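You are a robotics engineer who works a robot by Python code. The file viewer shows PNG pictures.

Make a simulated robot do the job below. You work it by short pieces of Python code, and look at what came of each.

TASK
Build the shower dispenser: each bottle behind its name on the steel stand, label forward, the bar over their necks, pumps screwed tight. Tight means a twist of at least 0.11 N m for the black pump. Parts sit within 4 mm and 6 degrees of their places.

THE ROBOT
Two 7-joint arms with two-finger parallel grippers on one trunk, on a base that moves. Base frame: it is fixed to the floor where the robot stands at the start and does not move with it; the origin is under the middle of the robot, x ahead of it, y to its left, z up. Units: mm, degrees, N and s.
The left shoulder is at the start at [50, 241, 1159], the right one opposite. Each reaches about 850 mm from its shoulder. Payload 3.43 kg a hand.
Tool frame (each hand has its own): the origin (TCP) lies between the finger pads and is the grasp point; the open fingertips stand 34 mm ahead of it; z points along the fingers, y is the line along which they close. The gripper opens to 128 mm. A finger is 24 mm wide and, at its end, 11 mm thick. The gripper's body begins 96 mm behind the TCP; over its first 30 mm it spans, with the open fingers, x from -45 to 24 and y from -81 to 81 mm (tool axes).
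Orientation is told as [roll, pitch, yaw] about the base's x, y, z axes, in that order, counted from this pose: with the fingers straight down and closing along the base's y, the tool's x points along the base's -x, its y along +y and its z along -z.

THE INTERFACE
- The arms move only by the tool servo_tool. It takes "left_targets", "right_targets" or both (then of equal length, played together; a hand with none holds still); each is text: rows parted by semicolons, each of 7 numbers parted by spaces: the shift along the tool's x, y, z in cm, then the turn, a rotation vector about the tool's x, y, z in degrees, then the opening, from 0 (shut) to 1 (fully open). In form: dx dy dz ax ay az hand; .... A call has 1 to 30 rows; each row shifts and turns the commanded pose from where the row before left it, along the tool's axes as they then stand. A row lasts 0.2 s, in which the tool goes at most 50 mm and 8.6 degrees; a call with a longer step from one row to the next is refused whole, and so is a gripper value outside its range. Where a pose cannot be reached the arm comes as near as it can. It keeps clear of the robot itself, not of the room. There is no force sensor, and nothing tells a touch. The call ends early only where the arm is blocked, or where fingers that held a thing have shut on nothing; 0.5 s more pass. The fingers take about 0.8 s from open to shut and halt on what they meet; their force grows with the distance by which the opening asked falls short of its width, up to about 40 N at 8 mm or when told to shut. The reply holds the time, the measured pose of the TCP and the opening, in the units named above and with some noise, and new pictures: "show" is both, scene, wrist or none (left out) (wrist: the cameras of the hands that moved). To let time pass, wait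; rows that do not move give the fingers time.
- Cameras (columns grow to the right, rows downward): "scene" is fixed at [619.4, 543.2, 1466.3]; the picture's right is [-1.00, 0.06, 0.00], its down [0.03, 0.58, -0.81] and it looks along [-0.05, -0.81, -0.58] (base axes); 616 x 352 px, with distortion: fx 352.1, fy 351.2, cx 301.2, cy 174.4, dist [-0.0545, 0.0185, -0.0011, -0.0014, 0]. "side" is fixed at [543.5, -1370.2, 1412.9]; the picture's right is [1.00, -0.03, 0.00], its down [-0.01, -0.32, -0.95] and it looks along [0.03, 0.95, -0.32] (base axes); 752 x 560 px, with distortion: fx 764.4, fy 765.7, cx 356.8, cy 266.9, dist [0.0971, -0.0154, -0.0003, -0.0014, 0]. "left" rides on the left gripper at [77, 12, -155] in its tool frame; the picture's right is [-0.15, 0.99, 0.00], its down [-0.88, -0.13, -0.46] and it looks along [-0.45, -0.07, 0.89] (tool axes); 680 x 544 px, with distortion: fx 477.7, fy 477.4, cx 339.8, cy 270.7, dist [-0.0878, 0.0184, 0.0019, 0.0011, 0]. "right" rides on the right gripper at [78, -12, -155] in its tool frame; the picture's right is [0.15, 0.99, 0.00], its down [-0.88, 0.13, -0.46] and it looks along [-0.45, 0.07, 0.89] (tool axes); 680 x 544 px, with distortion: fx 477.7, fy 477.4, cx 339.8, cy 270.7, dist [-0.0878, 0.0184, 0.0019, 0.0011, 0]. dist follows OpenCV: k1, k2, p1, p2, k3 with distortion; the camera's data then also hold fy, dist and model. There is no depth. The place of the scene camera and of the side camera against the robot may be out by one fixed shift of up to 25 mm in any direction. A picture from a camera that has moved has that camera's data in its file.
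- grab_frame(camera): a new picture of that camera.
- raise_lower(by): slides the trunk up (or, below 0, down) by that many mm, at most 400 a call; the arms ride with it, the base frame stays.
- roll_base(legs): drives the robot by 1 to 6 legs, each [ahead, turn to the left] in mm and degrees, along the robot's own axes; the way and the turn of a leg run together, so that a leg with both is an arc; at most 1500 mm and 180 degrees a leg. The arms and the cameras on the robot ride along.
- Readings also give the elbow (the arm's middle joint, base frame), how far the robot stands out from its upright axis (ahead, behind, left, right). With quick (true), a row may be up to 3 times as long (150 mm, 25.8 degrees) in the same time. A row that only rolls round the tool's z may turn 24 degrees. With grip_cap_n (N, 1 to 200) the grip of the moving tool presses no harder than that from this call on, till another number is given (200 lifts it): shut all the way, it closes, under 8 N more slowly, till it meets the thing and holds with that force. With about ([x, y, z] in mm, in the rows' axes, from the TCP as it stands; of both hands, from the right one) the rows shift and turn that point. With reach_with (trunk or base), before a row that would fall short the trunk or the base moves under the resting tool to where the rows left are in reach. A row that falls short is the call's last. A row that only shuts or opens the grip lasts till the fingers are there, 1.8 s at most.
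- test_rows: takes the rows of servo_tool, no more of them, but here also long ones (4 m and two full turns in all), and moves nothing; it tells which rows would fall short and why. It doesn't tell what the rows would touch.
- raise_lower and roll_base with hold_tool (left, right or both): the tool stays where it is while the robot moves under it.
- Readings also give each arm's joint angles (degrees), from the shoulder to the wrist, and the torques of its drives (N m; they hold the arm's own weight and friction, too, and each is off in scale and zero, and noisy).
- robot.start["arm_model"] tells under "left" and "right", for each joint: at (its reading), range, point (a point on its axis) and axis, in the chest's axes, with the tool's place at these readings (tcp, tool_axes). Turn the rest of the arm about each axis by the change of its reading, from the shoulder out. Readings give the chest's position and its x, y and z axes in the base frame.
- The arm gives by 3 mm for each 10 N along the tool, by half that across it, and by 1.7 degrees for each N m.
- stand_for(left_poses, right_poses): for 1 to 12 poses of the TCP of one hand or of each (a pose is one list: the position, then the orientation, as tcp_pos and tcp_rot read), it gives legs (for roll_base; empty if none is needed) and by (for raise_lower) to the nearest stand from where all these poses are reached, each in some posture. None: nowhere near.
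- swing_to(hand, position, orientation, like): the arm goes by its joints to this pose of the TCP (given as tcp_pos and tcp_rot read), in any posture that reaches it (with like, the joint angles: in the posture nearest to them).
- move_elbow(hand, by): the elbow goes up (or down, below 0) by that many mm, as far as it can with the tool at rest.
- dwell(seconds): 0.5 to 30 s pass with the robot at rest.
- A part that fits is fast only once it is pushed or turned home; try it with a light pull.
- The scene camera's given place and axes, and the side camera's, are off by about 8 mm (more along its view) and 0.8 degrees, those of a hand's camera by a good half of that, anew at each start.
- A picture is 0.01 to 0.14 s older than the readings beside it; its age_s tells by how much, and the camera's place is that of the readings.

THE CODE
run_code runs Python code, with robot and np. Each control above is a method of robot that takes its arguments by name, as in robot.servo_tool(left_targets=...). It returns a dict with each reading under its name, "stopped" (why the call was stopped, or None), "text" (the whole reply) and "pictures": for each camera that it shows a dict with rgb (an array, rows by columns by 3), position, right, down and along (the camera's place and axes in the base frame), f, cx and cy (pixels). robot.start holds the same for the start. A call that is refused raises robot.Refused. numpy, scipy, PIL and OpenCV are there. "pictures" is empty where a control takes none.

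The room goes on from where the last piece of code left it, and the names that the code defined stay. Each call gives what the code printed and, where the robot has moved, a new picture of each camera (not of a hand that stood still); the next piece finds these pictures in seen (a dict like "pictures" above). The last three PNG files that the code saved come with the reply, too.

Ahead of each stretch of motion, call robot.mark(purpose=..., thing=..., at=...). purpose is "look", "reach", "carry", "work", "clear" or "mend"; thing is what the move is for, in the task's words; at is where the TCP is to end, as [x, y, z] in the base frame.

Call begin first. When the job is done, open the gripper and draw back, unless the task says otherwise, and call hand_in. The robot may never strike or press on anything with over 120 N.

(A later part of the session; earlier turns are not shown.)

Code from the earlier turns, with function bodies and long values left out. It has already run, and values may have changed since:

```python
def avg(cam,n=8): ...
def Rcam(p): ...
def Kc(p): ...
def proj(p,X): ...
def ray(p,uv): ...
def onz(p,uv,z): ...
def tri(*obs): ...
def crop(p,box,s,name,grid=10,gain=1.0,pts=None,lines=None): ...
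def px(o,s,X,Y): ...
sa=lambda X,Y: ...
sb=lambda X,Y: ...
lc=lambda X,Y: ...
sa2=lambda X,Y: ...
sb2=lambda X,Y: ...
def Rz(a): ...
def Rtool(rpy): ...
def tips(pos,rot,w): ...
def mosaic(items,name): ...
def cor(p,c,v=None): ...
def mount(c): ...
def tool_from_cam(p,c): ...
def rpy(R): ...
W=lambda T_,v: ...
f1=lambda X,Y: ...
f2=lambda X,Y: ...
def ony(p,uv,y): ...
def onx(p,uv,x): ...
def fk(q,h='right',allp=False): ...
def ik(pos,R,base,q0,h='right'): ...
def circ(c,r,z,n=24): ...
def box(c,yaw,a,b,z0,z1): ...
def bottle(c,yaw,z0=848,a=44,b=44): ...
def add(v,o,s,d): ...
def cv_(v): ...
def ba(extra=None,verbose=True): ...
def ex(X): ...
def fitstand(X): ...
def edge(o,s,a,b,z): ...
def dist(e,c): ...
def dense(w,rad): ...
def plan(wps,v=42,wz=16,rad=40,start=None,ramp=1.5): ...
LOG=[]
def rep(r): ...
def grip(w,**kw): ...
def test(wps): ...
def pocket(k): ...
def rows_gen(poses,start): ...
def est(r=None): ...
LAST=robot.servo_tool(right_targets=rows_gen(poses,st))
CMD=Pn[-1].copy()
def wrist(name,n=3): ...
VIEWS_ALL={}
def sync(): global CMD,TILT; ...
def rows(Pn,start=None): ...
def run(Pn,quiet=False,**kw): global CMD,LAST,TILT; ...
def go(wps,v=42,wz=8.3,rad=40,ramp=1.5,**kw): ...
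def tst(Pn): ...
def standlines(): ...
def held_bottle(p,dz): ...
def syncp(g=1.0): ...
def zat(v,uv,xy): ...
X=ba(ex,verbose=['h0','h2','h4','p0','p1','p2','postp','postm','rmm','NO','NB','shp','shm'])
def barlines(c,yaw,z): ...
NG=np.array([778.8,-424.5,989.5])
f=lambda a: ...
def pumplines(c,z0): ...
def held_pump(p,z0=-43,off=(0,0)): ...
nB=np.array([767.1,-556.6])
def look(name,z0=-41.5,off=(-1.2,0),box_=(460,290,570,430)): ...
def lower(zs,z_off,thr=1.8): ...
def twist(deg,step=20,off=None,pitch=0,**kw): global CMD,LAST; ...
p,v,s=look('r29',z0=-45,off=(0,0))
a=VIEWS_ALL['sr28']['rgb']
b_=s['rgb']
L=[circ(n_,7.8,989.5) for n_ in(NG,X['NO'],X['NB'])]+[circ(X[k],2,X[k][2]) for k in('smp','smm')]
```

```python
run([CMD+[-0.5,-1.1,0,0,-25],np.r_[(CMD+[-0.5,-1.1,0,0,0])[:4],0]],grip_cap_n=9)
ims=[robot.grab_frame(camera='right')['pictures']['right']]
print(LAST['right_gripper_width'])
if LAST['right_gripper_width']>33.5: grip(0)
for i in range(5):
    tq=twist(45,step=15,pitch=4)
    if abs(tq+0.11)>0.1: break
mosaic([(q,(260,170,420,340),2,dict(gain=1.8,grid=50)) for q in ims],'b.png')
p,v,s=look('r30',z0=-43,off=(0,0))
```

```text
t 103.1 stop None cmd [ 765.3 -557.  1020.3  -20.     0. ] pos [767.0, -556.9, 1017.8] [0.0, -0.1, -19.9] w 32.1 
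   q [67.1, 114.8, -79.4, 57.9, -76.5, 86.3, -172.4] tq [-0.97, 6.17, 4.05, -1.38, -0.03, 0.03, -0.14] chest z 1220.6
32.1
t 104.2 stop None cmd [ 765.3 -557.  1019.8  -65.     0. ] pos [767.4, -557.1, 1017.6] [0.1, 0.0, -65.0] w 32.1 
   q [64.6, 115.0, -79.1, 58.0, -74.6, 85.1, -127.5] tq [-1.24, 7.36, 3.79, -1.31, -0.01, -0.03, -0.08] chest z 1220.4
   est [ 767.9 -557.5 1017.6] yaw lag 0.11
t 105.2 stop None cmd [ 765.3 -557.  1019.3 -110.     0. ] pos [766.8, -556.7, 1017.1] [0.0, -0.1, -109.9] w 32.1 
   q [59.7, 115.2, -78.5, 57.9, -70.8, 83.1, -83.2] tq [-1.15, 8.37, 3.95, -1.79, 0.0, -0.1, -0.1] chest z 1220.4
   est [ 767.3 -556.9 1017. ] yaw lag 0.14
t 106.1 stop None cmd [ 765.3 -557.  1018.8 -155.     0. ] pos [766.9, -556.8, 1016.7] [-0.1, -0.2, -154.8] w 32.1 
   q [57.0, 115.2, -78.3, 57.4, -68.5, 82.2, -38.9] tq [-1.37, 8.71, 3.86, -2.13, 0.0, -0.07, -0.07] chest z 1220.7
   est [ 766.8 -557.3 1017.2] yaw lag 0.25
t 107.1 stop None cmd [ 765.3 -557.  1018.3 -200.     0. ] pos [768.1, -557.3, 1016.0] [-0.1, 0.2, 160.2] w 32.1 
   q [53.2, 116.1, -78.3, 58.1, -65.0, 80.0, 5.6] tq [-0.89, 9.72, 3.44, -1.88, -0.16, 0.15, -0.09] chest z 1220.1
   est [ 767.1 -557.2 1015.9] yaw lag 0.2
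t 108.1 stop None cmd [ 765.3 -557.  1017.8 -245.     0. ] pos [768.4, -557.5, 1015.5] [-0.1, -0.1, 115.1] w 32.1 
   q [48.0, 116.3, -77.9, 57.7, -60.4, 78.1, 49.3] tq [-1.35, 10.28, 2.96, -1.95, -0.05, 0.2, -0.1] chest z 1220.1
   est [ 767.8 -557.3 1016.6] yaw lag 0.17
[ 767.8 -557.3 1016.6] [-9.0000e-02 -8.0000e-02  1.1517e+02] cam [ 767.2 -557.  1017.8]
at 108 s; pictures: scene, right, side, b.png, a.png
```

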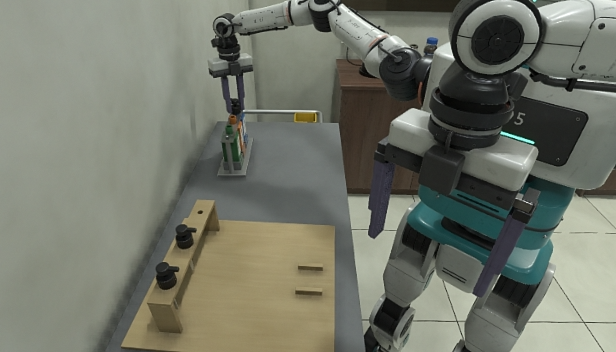

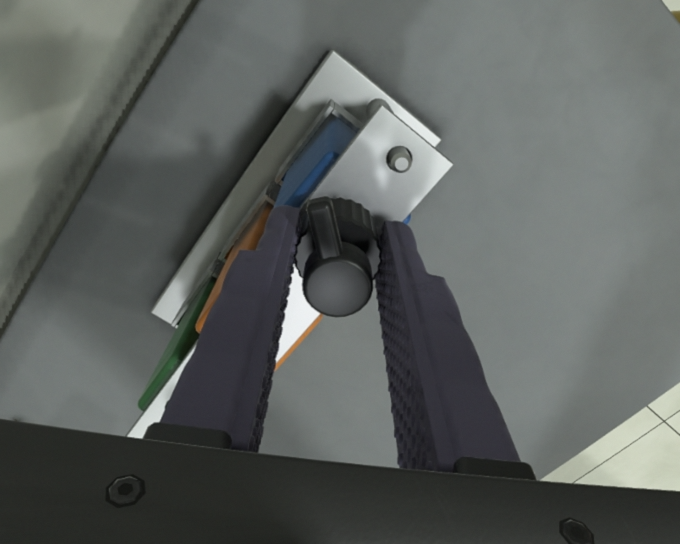

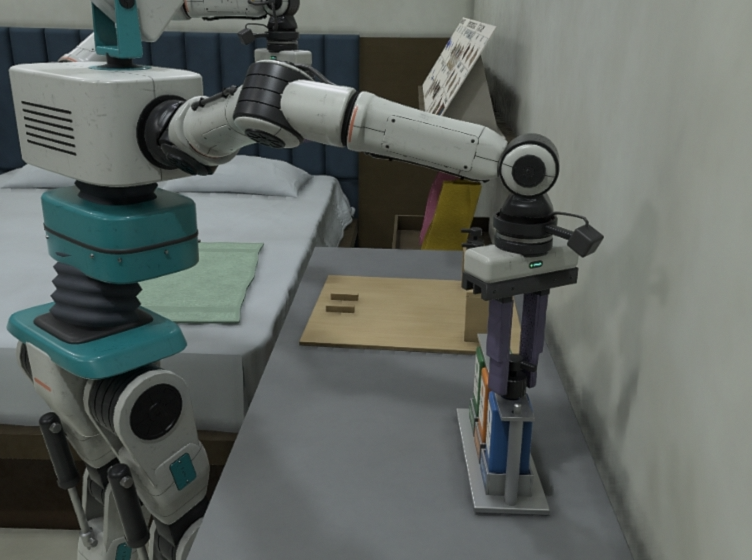

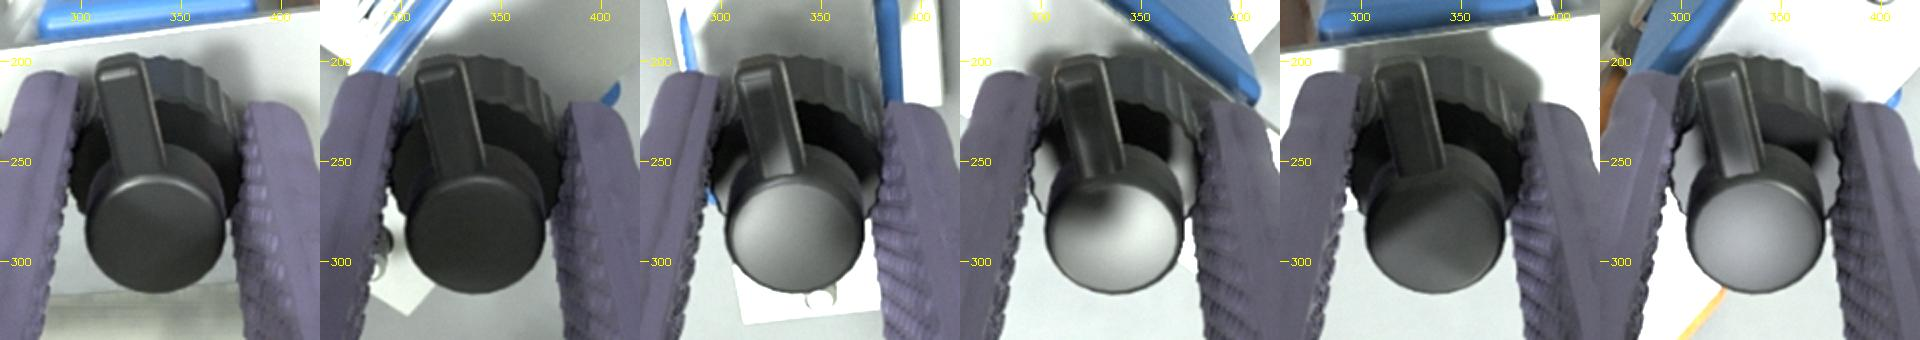

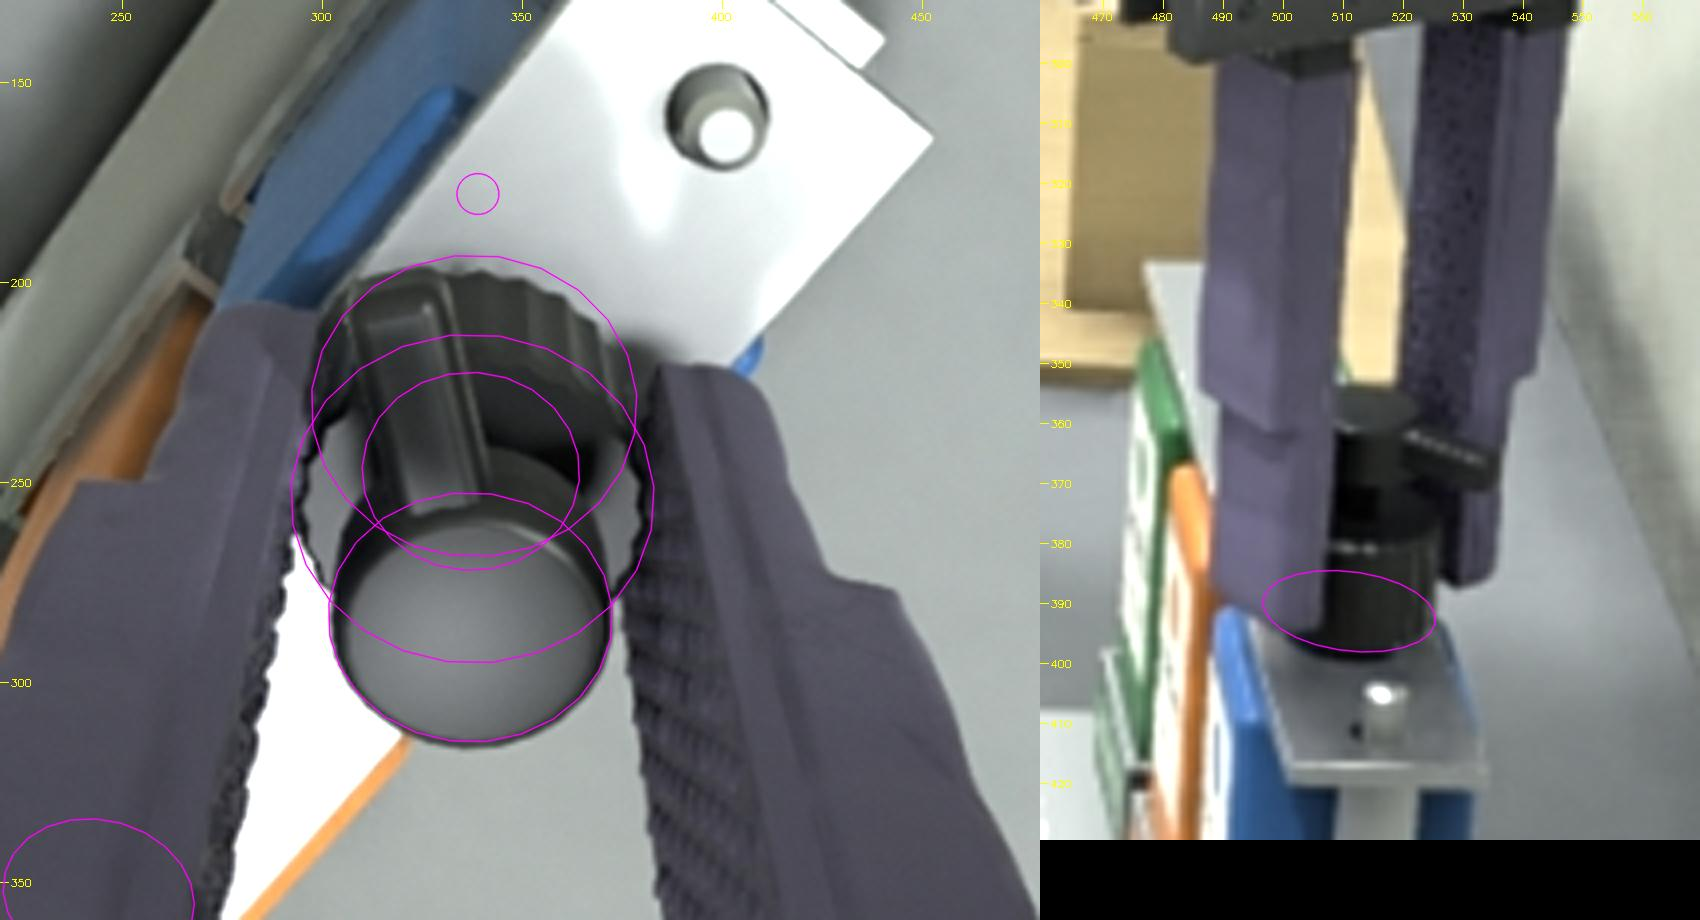

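```python
ims=[]
for i in range(4):
    tq=twist(31,step=16,pitch=4)
    if abs(tq+0.11)>0.1: break
mosaic([(q,(260,170,420,340),2.5,dict(gain=1.8,grid=50)) for q in ims],'b.png')
p,v,s=look('r31',z0=-43,off=(0,0))
```

```text
t 108.8 stop None cmd [ 765.3 -557.  1017.5 -276.     0. ] pos [767.4, -557.4, 1016.3] [-0.2, 0.3, 84.1] w 32.1 
   q [45.5, 116.8, -77.9, 58.4, -58.6, 76.5, 80.2] tq [-1.2, 9.85, 2.92, -2.17, -0.11, 0.13, -0.08] chest z 1220.5
   est [ 766.9 -556.9 1016.3] yaw lag 0.11
t 109.6 stop None cmd [ 765.3 -557.  1017.1 -307.     0. ] pos [767.0, -557.4, 1016.1] [-0.3, 0.1, 53.0] w 32.1 
   q [40.4, 117.3, -77.7, 58.6, -53.9, 74.5, 109.8] tq [-1.07, 11.36, 2.85, -2.31, -0.01, 0.07, -0.09] chest z 1220.5
   est [ 766.4 -557.4 1016.4] yaw lag 0.11
t 110.3 stop None cmd [ 765.3 -557.  1016.8 -338.     0. ] pos [767.5, -557.3, 1015.8] [-0.1, 0.0, 22.0] w 32.1 
   q [36.9, 117.4, -77.6, 58.1, -50.6, 73.4, 139.8] tq [-1.05, 11.74, 2.66, -2.52, 0.01, 0.01, -0.1] chest z 1221.0
   est [ 766.6 -556.9 1015.9] yaw lag 0.03
t 111.1 stop None cmd [ 765.3 -557.  1016.4 -369.     0. ] pos [767.1, -557.4, 1015.0] [0.1, 0.0, -8.7] w 32.1 
   q [31.4, 117.9, -77.7, 57.9, -44.8, 71.4, 168.1] tq [-0.72, 12.76, 2.28, -2.67, -0.02, 0.06, -0.09] chest z 1221.0
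   est [ 766.7 -556.5 1015.3] yaw lag 0.33
[ 766.7 -556.5 1015.3] [ 0.12 -0.03 -8.67] cam [ 766.4 -555.5 1015.6]
at 111 s; pictures: scene, right, side, b.png, a.png
```

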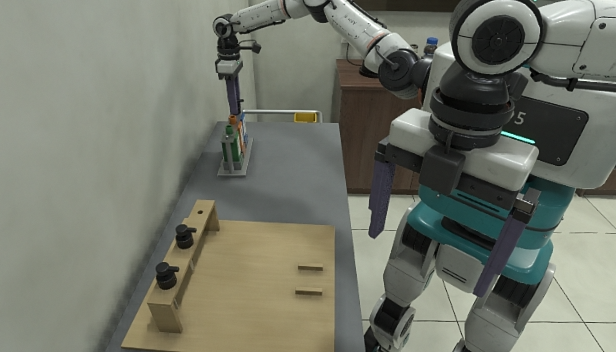

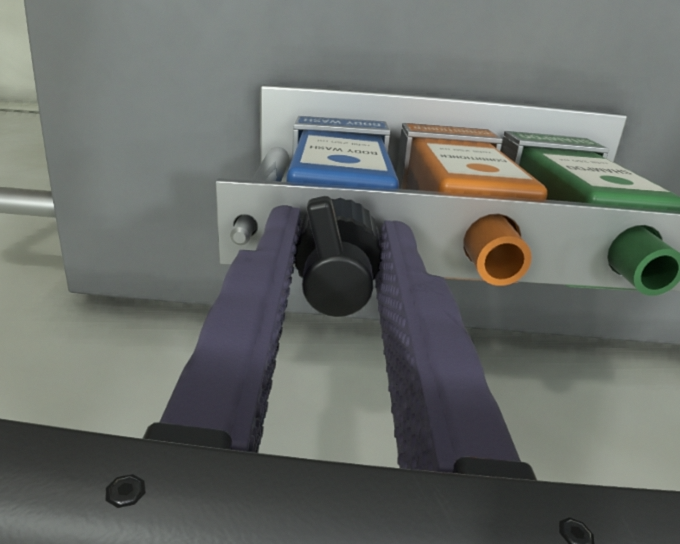

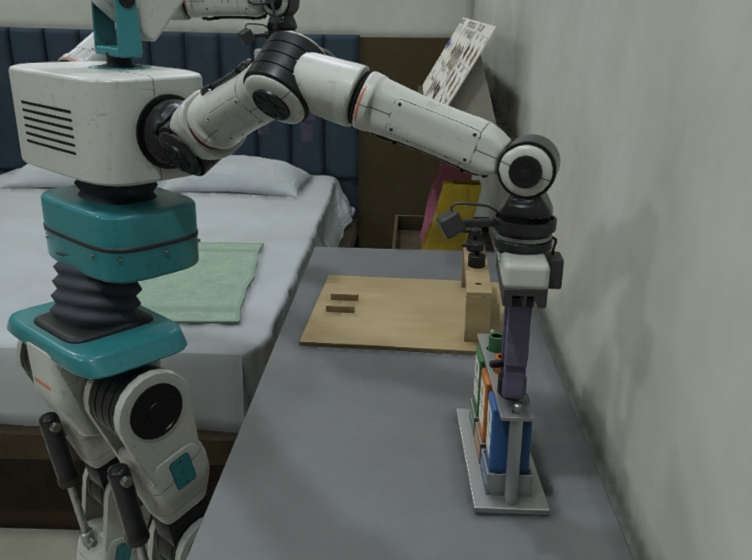

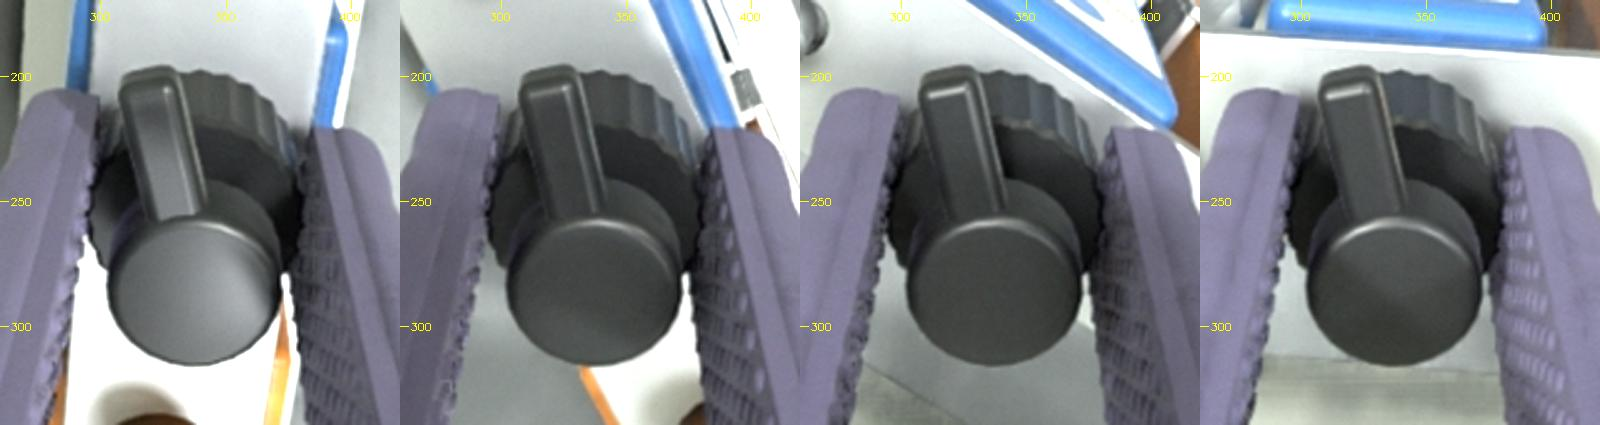

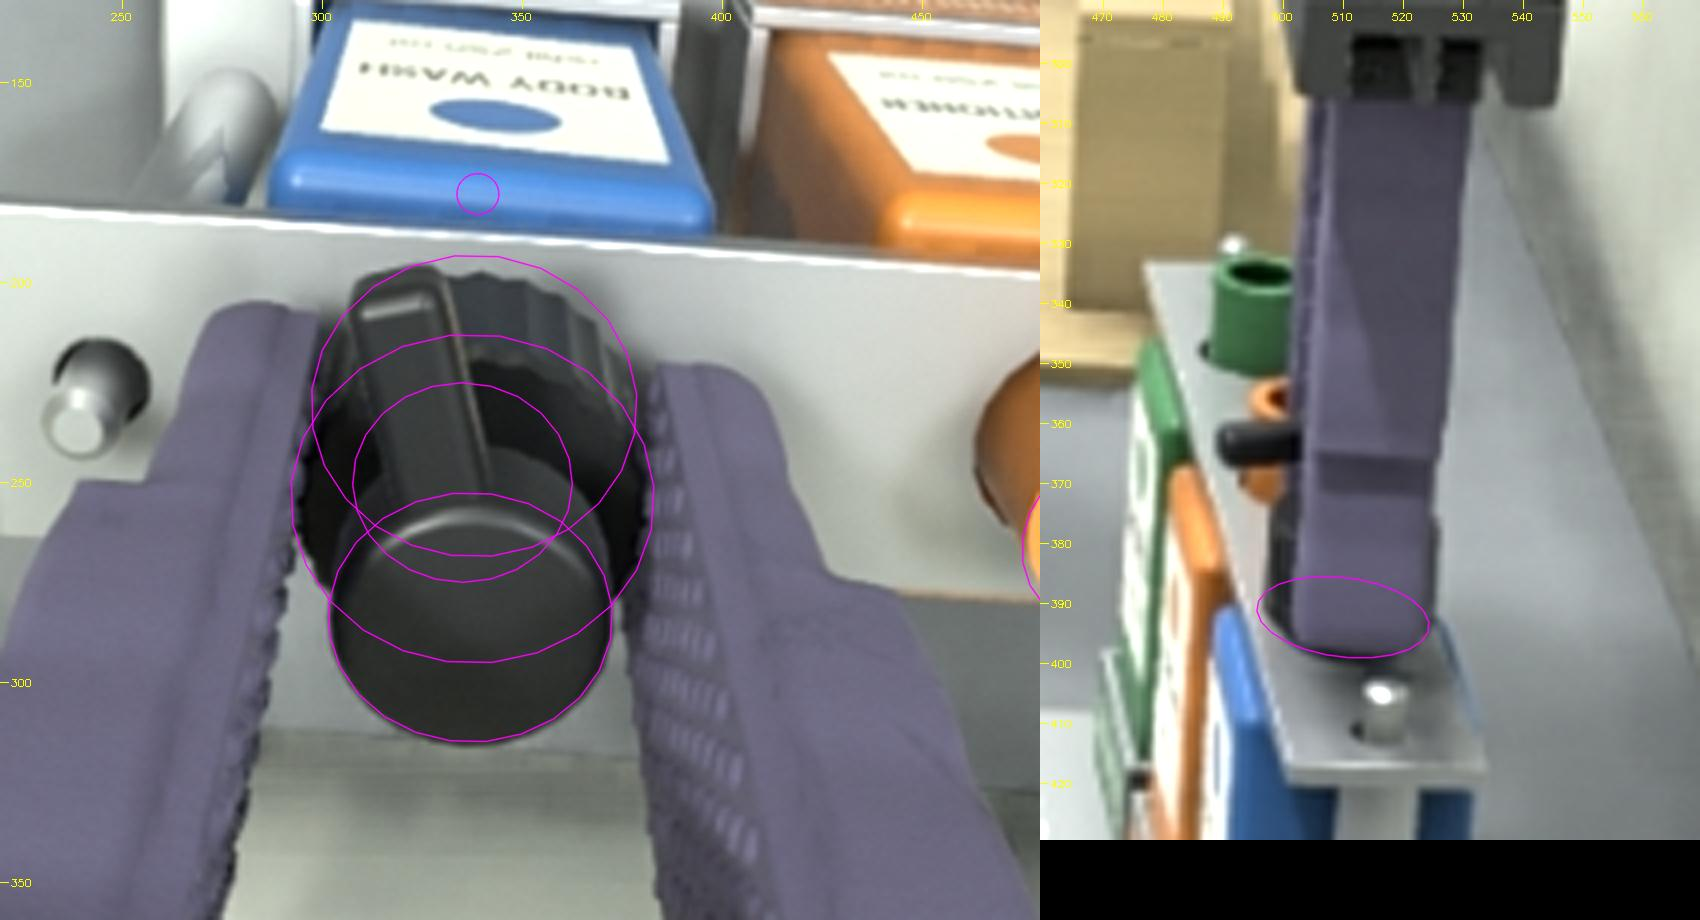

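```python
def rewind(yaw,lift=48,w=46,dxy=(0,0),dz=0):
    grip(w,quiet=True)
    c=CMD.copy(); n=int(np.ceil(abs(yaw-c[3])/23)); Pn=[]
    for f in(.25,.7,1): Pn.append(c+[0,0,lift*f,0,0])
    top=Pn[-1].copy()
    for i in range(n): q=top.copy(); q[3]=c[3]+(yaw-c[3])*(i+1)/n; Pn.append(q)
    e=Pn[-1].copy()
    for f in(.2,.55,.85,1): Pn.append(e+[dxy[0],dxy[1],(dz-lift)*f,0,0])
    Pn=np.array(Pn); t=tst(Pn); assert t.startswith('every'),t
    run(Pn)
rewind(-152,dxy=(0.3,0),dz=0.5)
p,v,s=look('r32',z0=-43.5,off=(0,0))
```

```text
t 115.7 stop None cmd [ 765.6 -557.  1016.9 -152.    46. ] pos [766.8, -557.9, 1014.3] [0.2, -0.1, -151.9] w 46.1 
   q [58.1, 115.5, -78.9, 58.2, -69.3, 82.0, -41.3] tq [-0.56, 8.41, 3.71, -1.9, 0.01, -0.13, -0.17] chest z 1220.2
[ 766.6 -557.5 1014.9] [ 1.9000e-01 -4.0000e-02 -1.5188e+02] cam [ 766.3 -557.2 1015.5]
at 116 s; pictures: scene, right, side, a.png
```

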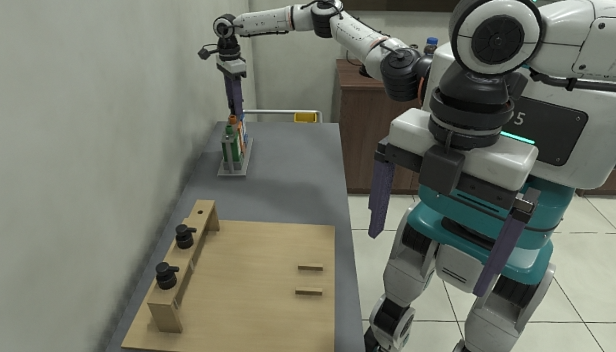

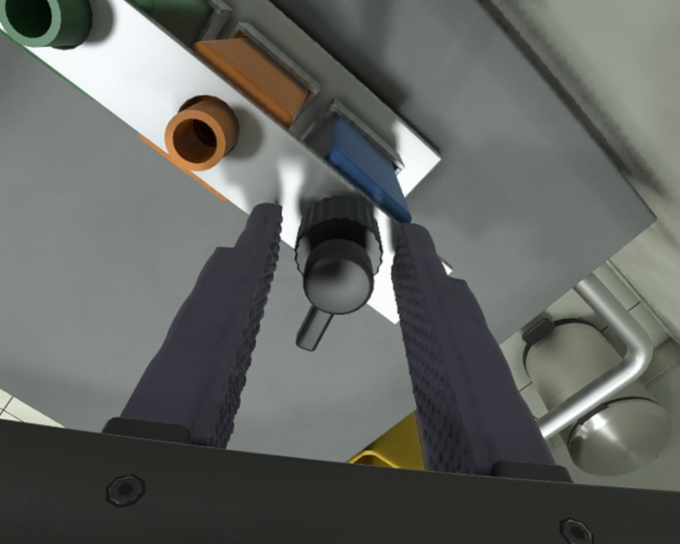

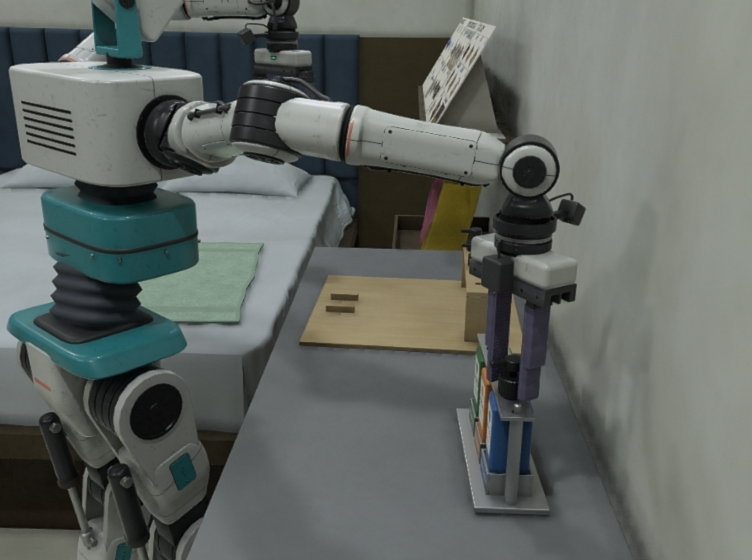

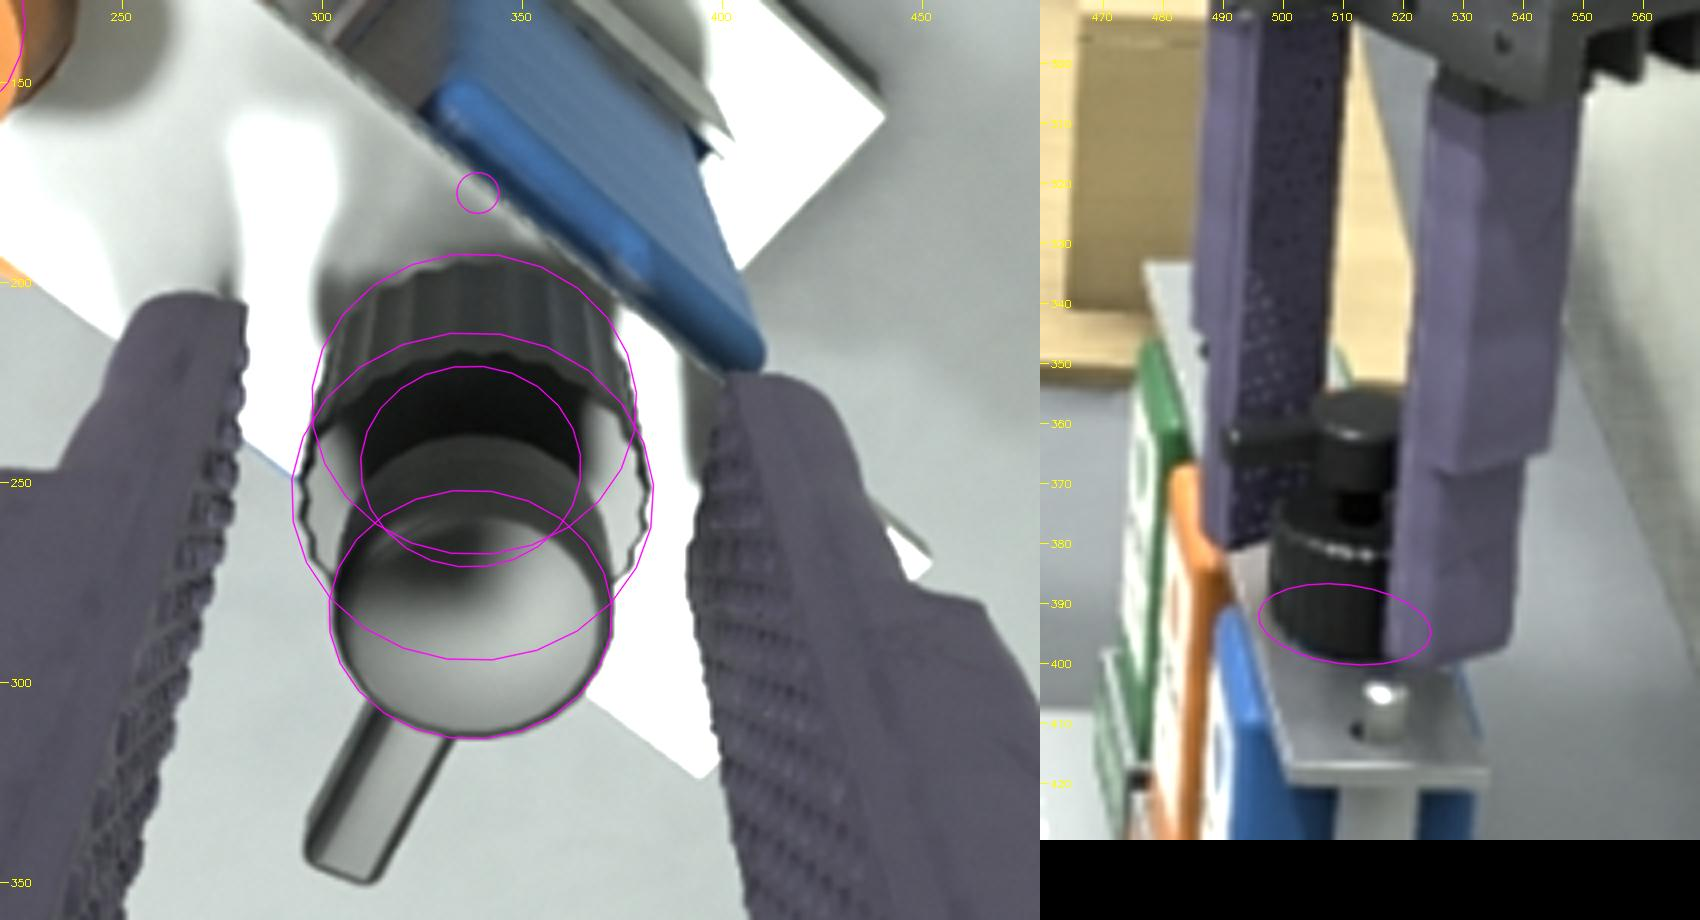

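```python
grip(0,grip_cap_n=9)
ims=[robot.grab_frame(camera='right')['pictures']['right']]
for i in range(10):
    tq=twist(21,step=11,pitch=3.4)
    if abs(tq+0.11)>0.08: break
mosaic([(q,(260,130,420,370),2.5,dict(gain=1.8,grid=50)) for q in ims[:1]+ims[-3:]],'b.png')
p,v,s=look('r33',z0=-43,off=(0,0))
```

```text
t 117.3 stop None cmd [ 765.6 -557.  1016.9 -152.     0. ] pos [766.7, -558.0, 1014.1] [0.2, 0.0, -151.9] w 32.0 
   q [58.1, 115.5, -78.9, 58.1, -69.2, 81.9, -41.3] tq [-1.03, 8.39, 3.9, -1.69, -0.06, -0.02, -0.1] chest z 1220.2
t 118.1 stop None cmd [ 765.6 -557.  1016.7 -173.     0. ] pos [766.7, -557.7, 1014.0] [0.2, -0.1, -172.8] w 32.0 
   q [55.5, 115.6, -78.7, 58.0, -67.0, 80.9, -20.9] tq [-1.17, 9.43, 3.81, -2.11, 0.0, -0.21, -0.04] chest z 1220.2
   est [ 766.6 -557.5 1014. ] yaw lag 0.19
t 118.8 stop None cmd [ 765.6 -557.  1016.5 -194.     0. ] pos [766.6, -557.4, 1013.8] [0.1, -0.1, 166.3] w 32.1 
   q [52.7, 115.8, -78.4, 57.9, -64.7, 79.9, -0.5] tq [-1.1, 10.13, 3.9, -2.22, -0.01, -0.23, 0.03] chest z 1220.2
   est [ 766.1 -557.2 1013.8] yaw lag 0.32
[ 766.1 -557.2 1013.8] [ 8.0000e-02 -1.2000e-01  1.6632e+02] cam [ 765.7 -556.9 1013.8]
at 119 s; pictures: scene, right, side, b.png, a.png
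```

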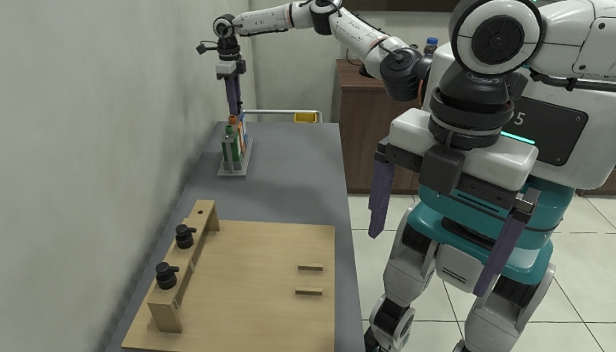

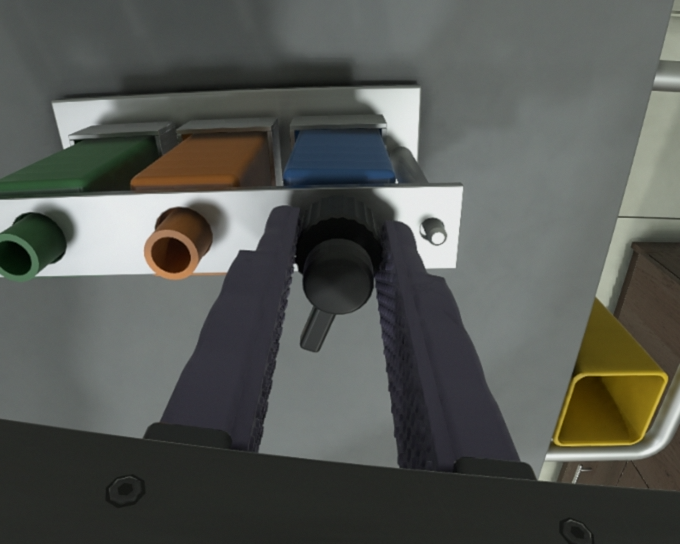

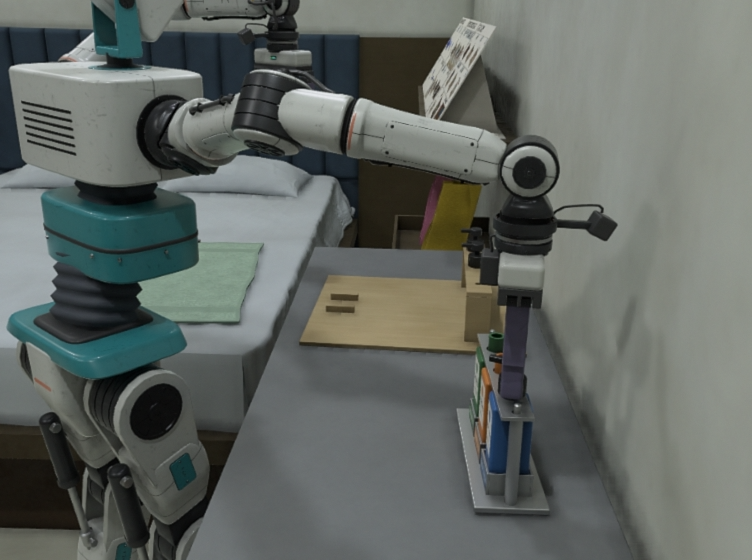

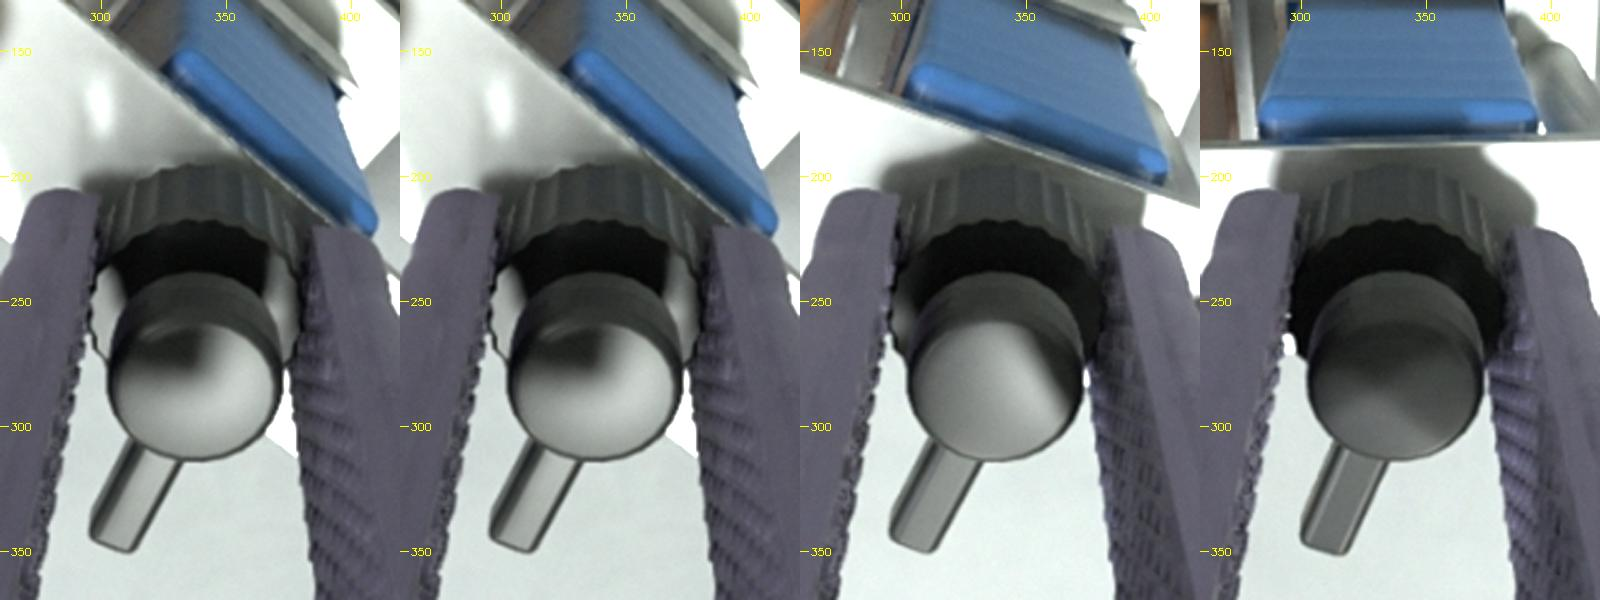

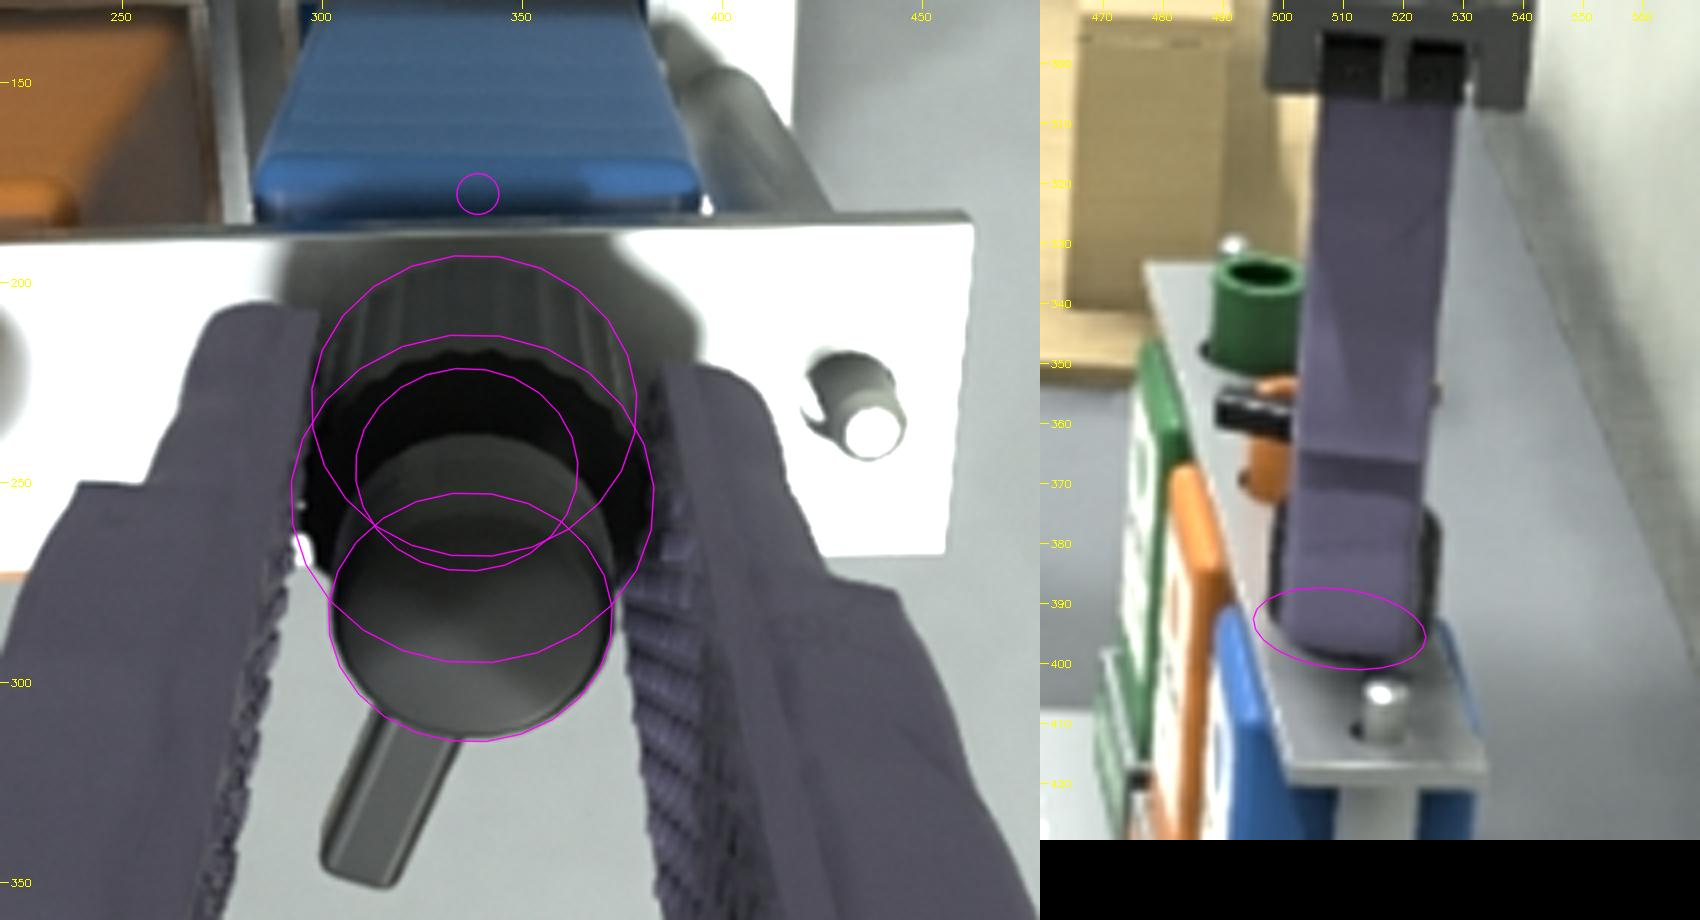

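```python
fr=[r_['right_joint torques'][6] for c_,r_ in LOG if r_['time']<89]; Z7=np.mean(fr); print(Z7,np.std(fr),len(fr))
ims=[ims[-1]]
for i in range(2):
    tq=twist(6,step=4,grip_cap_n=13); print('torque',tq-Z7)
    if tq-Z7>0.2: break
mosaic([(q,(260,100,420,370),3,dict(gain=1.8,grid=50)) for q in ims],'b.png')
p,v,s=look('r34',z0=-43,off=(0,0))
```

```text
-0.11368421052631578 0.027378540639242006 38
t 119.4 stop None cmd [ 765.6 -557.  1016.5 -200.     0. ] pos [769.0, -557.5, 1014.6] [0.0, -0.2, 160.8] w 32.1 
   q [54.2, 115.2, -78.4, 57.1, -65.9, 80.9, 4.8] tq [-1.07, 9.39, 3.66, -2.58, -0.09, -0.34, 0.09] chest z 1220.0
   est [ 768.2 -557.2 1014.9] yaw lag 0.79
torque 0.20368421052631577
[ 768.2 -557.2 1014.9] [-4.0000e-02 -2.5000e-01  1.6079e+02] cam [ 767.5 -556.9 1015.2]
at 119 s; pictures: scene, right, side, b.png, a.png
```

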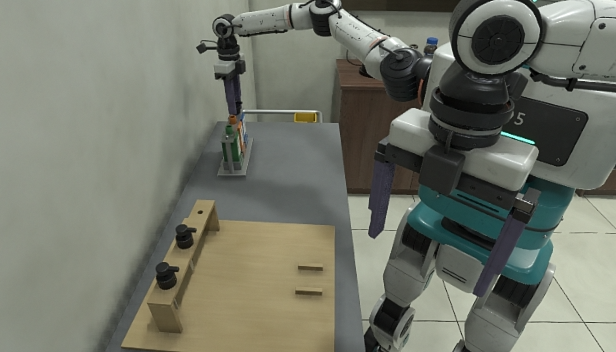

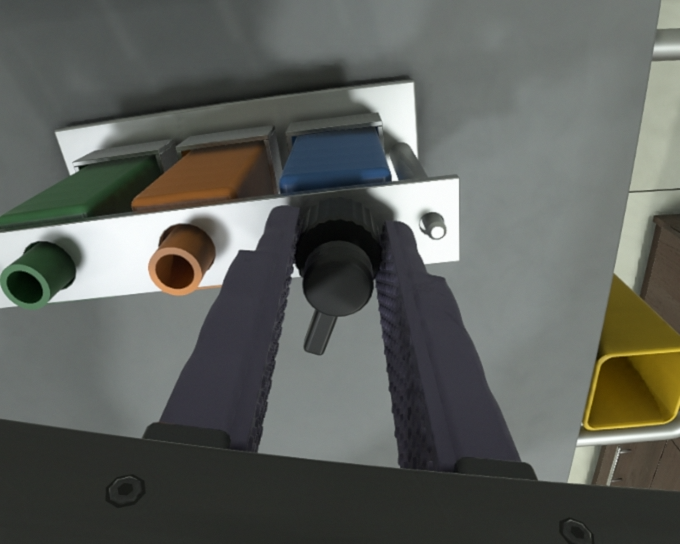

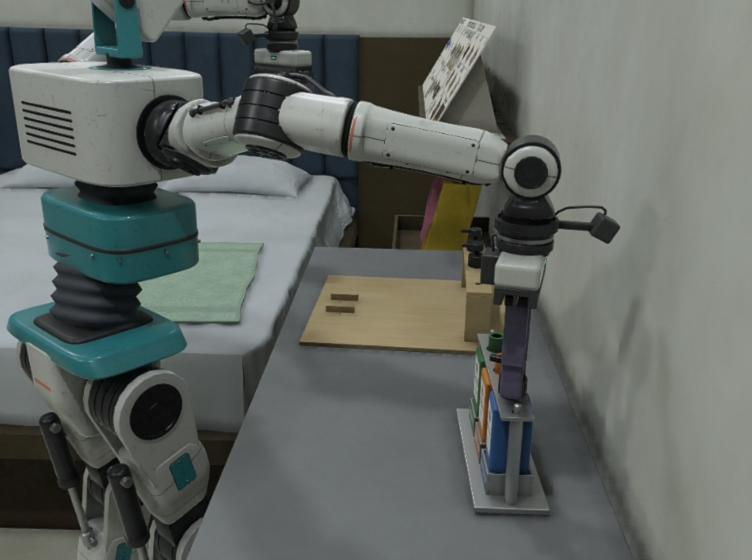

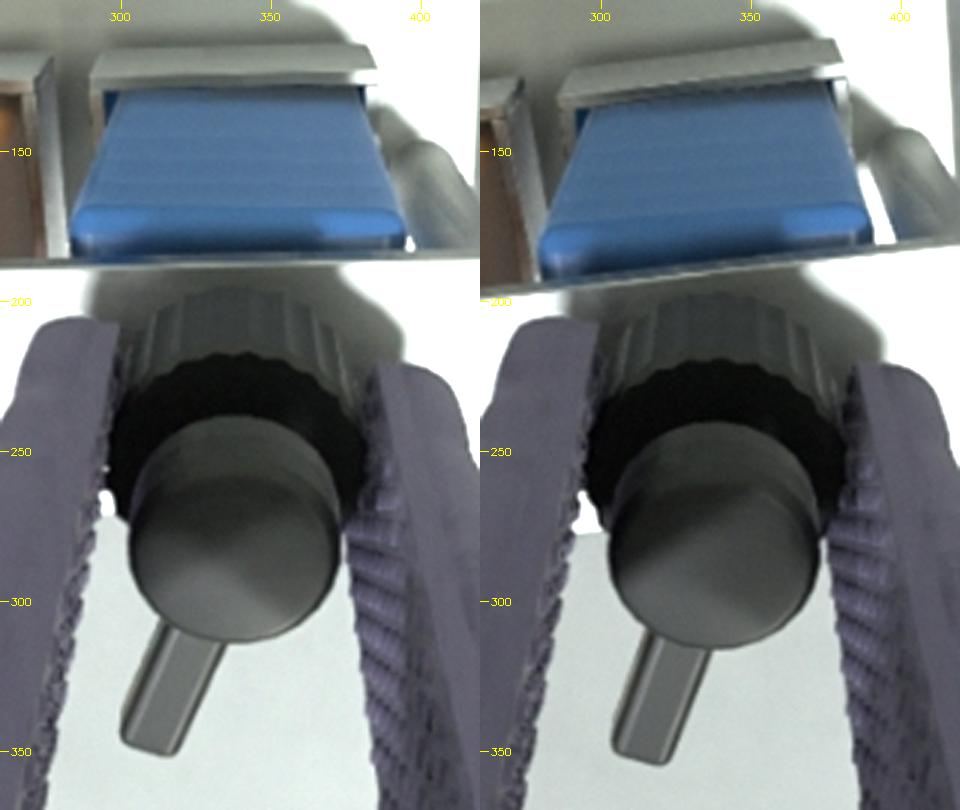

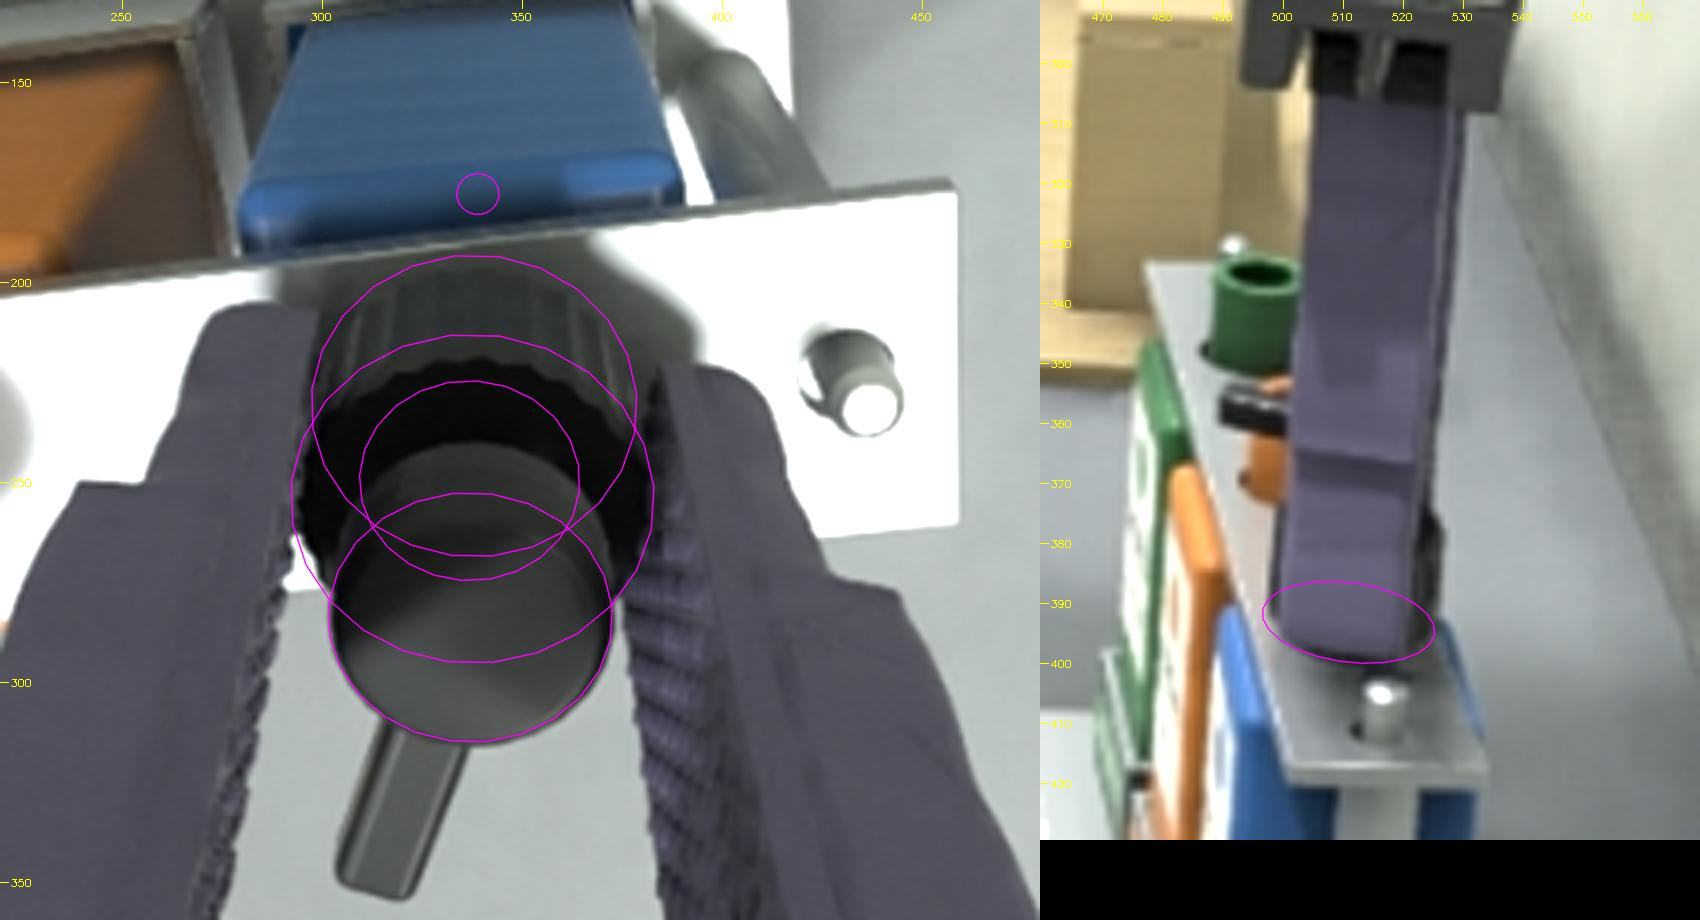

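```python
robot.mark(purpose='clear',thing='first pump',at=[*nB,1075])
grip(46)
pp=np.array([829.5,7.0])
robot.mark(purpose='reach',thing='second pump',at=[*pp,984])
wp=[[*CMD[:2],1078,CMD[3],46],[790,-280,1075,-105,52],[*pp,1062,-8.3,52],[*pp,1030,-8.3,52]]
Pn=plan(wp,wz=8.5,rad=[18,60,20],ramp=2); t=tst(Pn[:30]); print(len(Pn)); assert t.startswith('every'),t
run(Pn); p,v=wrist('r35'); s=avg('side',3); st=est(); print(st[0],rpy(st[1]),tool_from_cam(p,'right')[0])
def pumplines(c,z0): return [circ(c,16.2,z0),circ(c,16.2,z0+23),circ(c,11.8,z0+45.5)]
crop(p,(200,100,500,350),4,'a.png',gain=1.8,grid=50,lines=[proj(v,l) for l in pumplines(pp,941.8)])
crop(s,(450,290,570,450),6,'b.png',gain=1.6)
```

```text
t 120.3 stop None cmd [ 765.6 -557.  1016.5 -200.    46. ] pos [769.0, -557.4, 1014.1] [0.1, -0.1, 160.3] w 46.1 
   q [54.1, 115.4, -78.4, 57.4, -65.9, 80.6, 5.5] tq [-1.13, 10.04, 3.36, -2.46, -0.32, 0.07, -0.12] chest z 1220.0
27
t 126.0 stop None cmd [ 829.5    7.  1030.    -8.3   52. ] pos [828.8, 6.9, 1025.5] [-0.4, 0.1, -8.0] w 52.3 
   q [80.2, 53.1, -65.2, 69.2, -101.8, 104.0, -114.5] tq [10.73, 1.71, 4.58, 0.63, 0.02, -0.08, -0.1] chest z 1219.8
[ 828.85048141    7.48175395 1025.56238225] [-0.39917438  0.12376796 -7.86217505] [ 828.90096282    8.06350789 1025.6247645 ]
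at 126 s; pictures: scene, right, side, a.png, b.png
```

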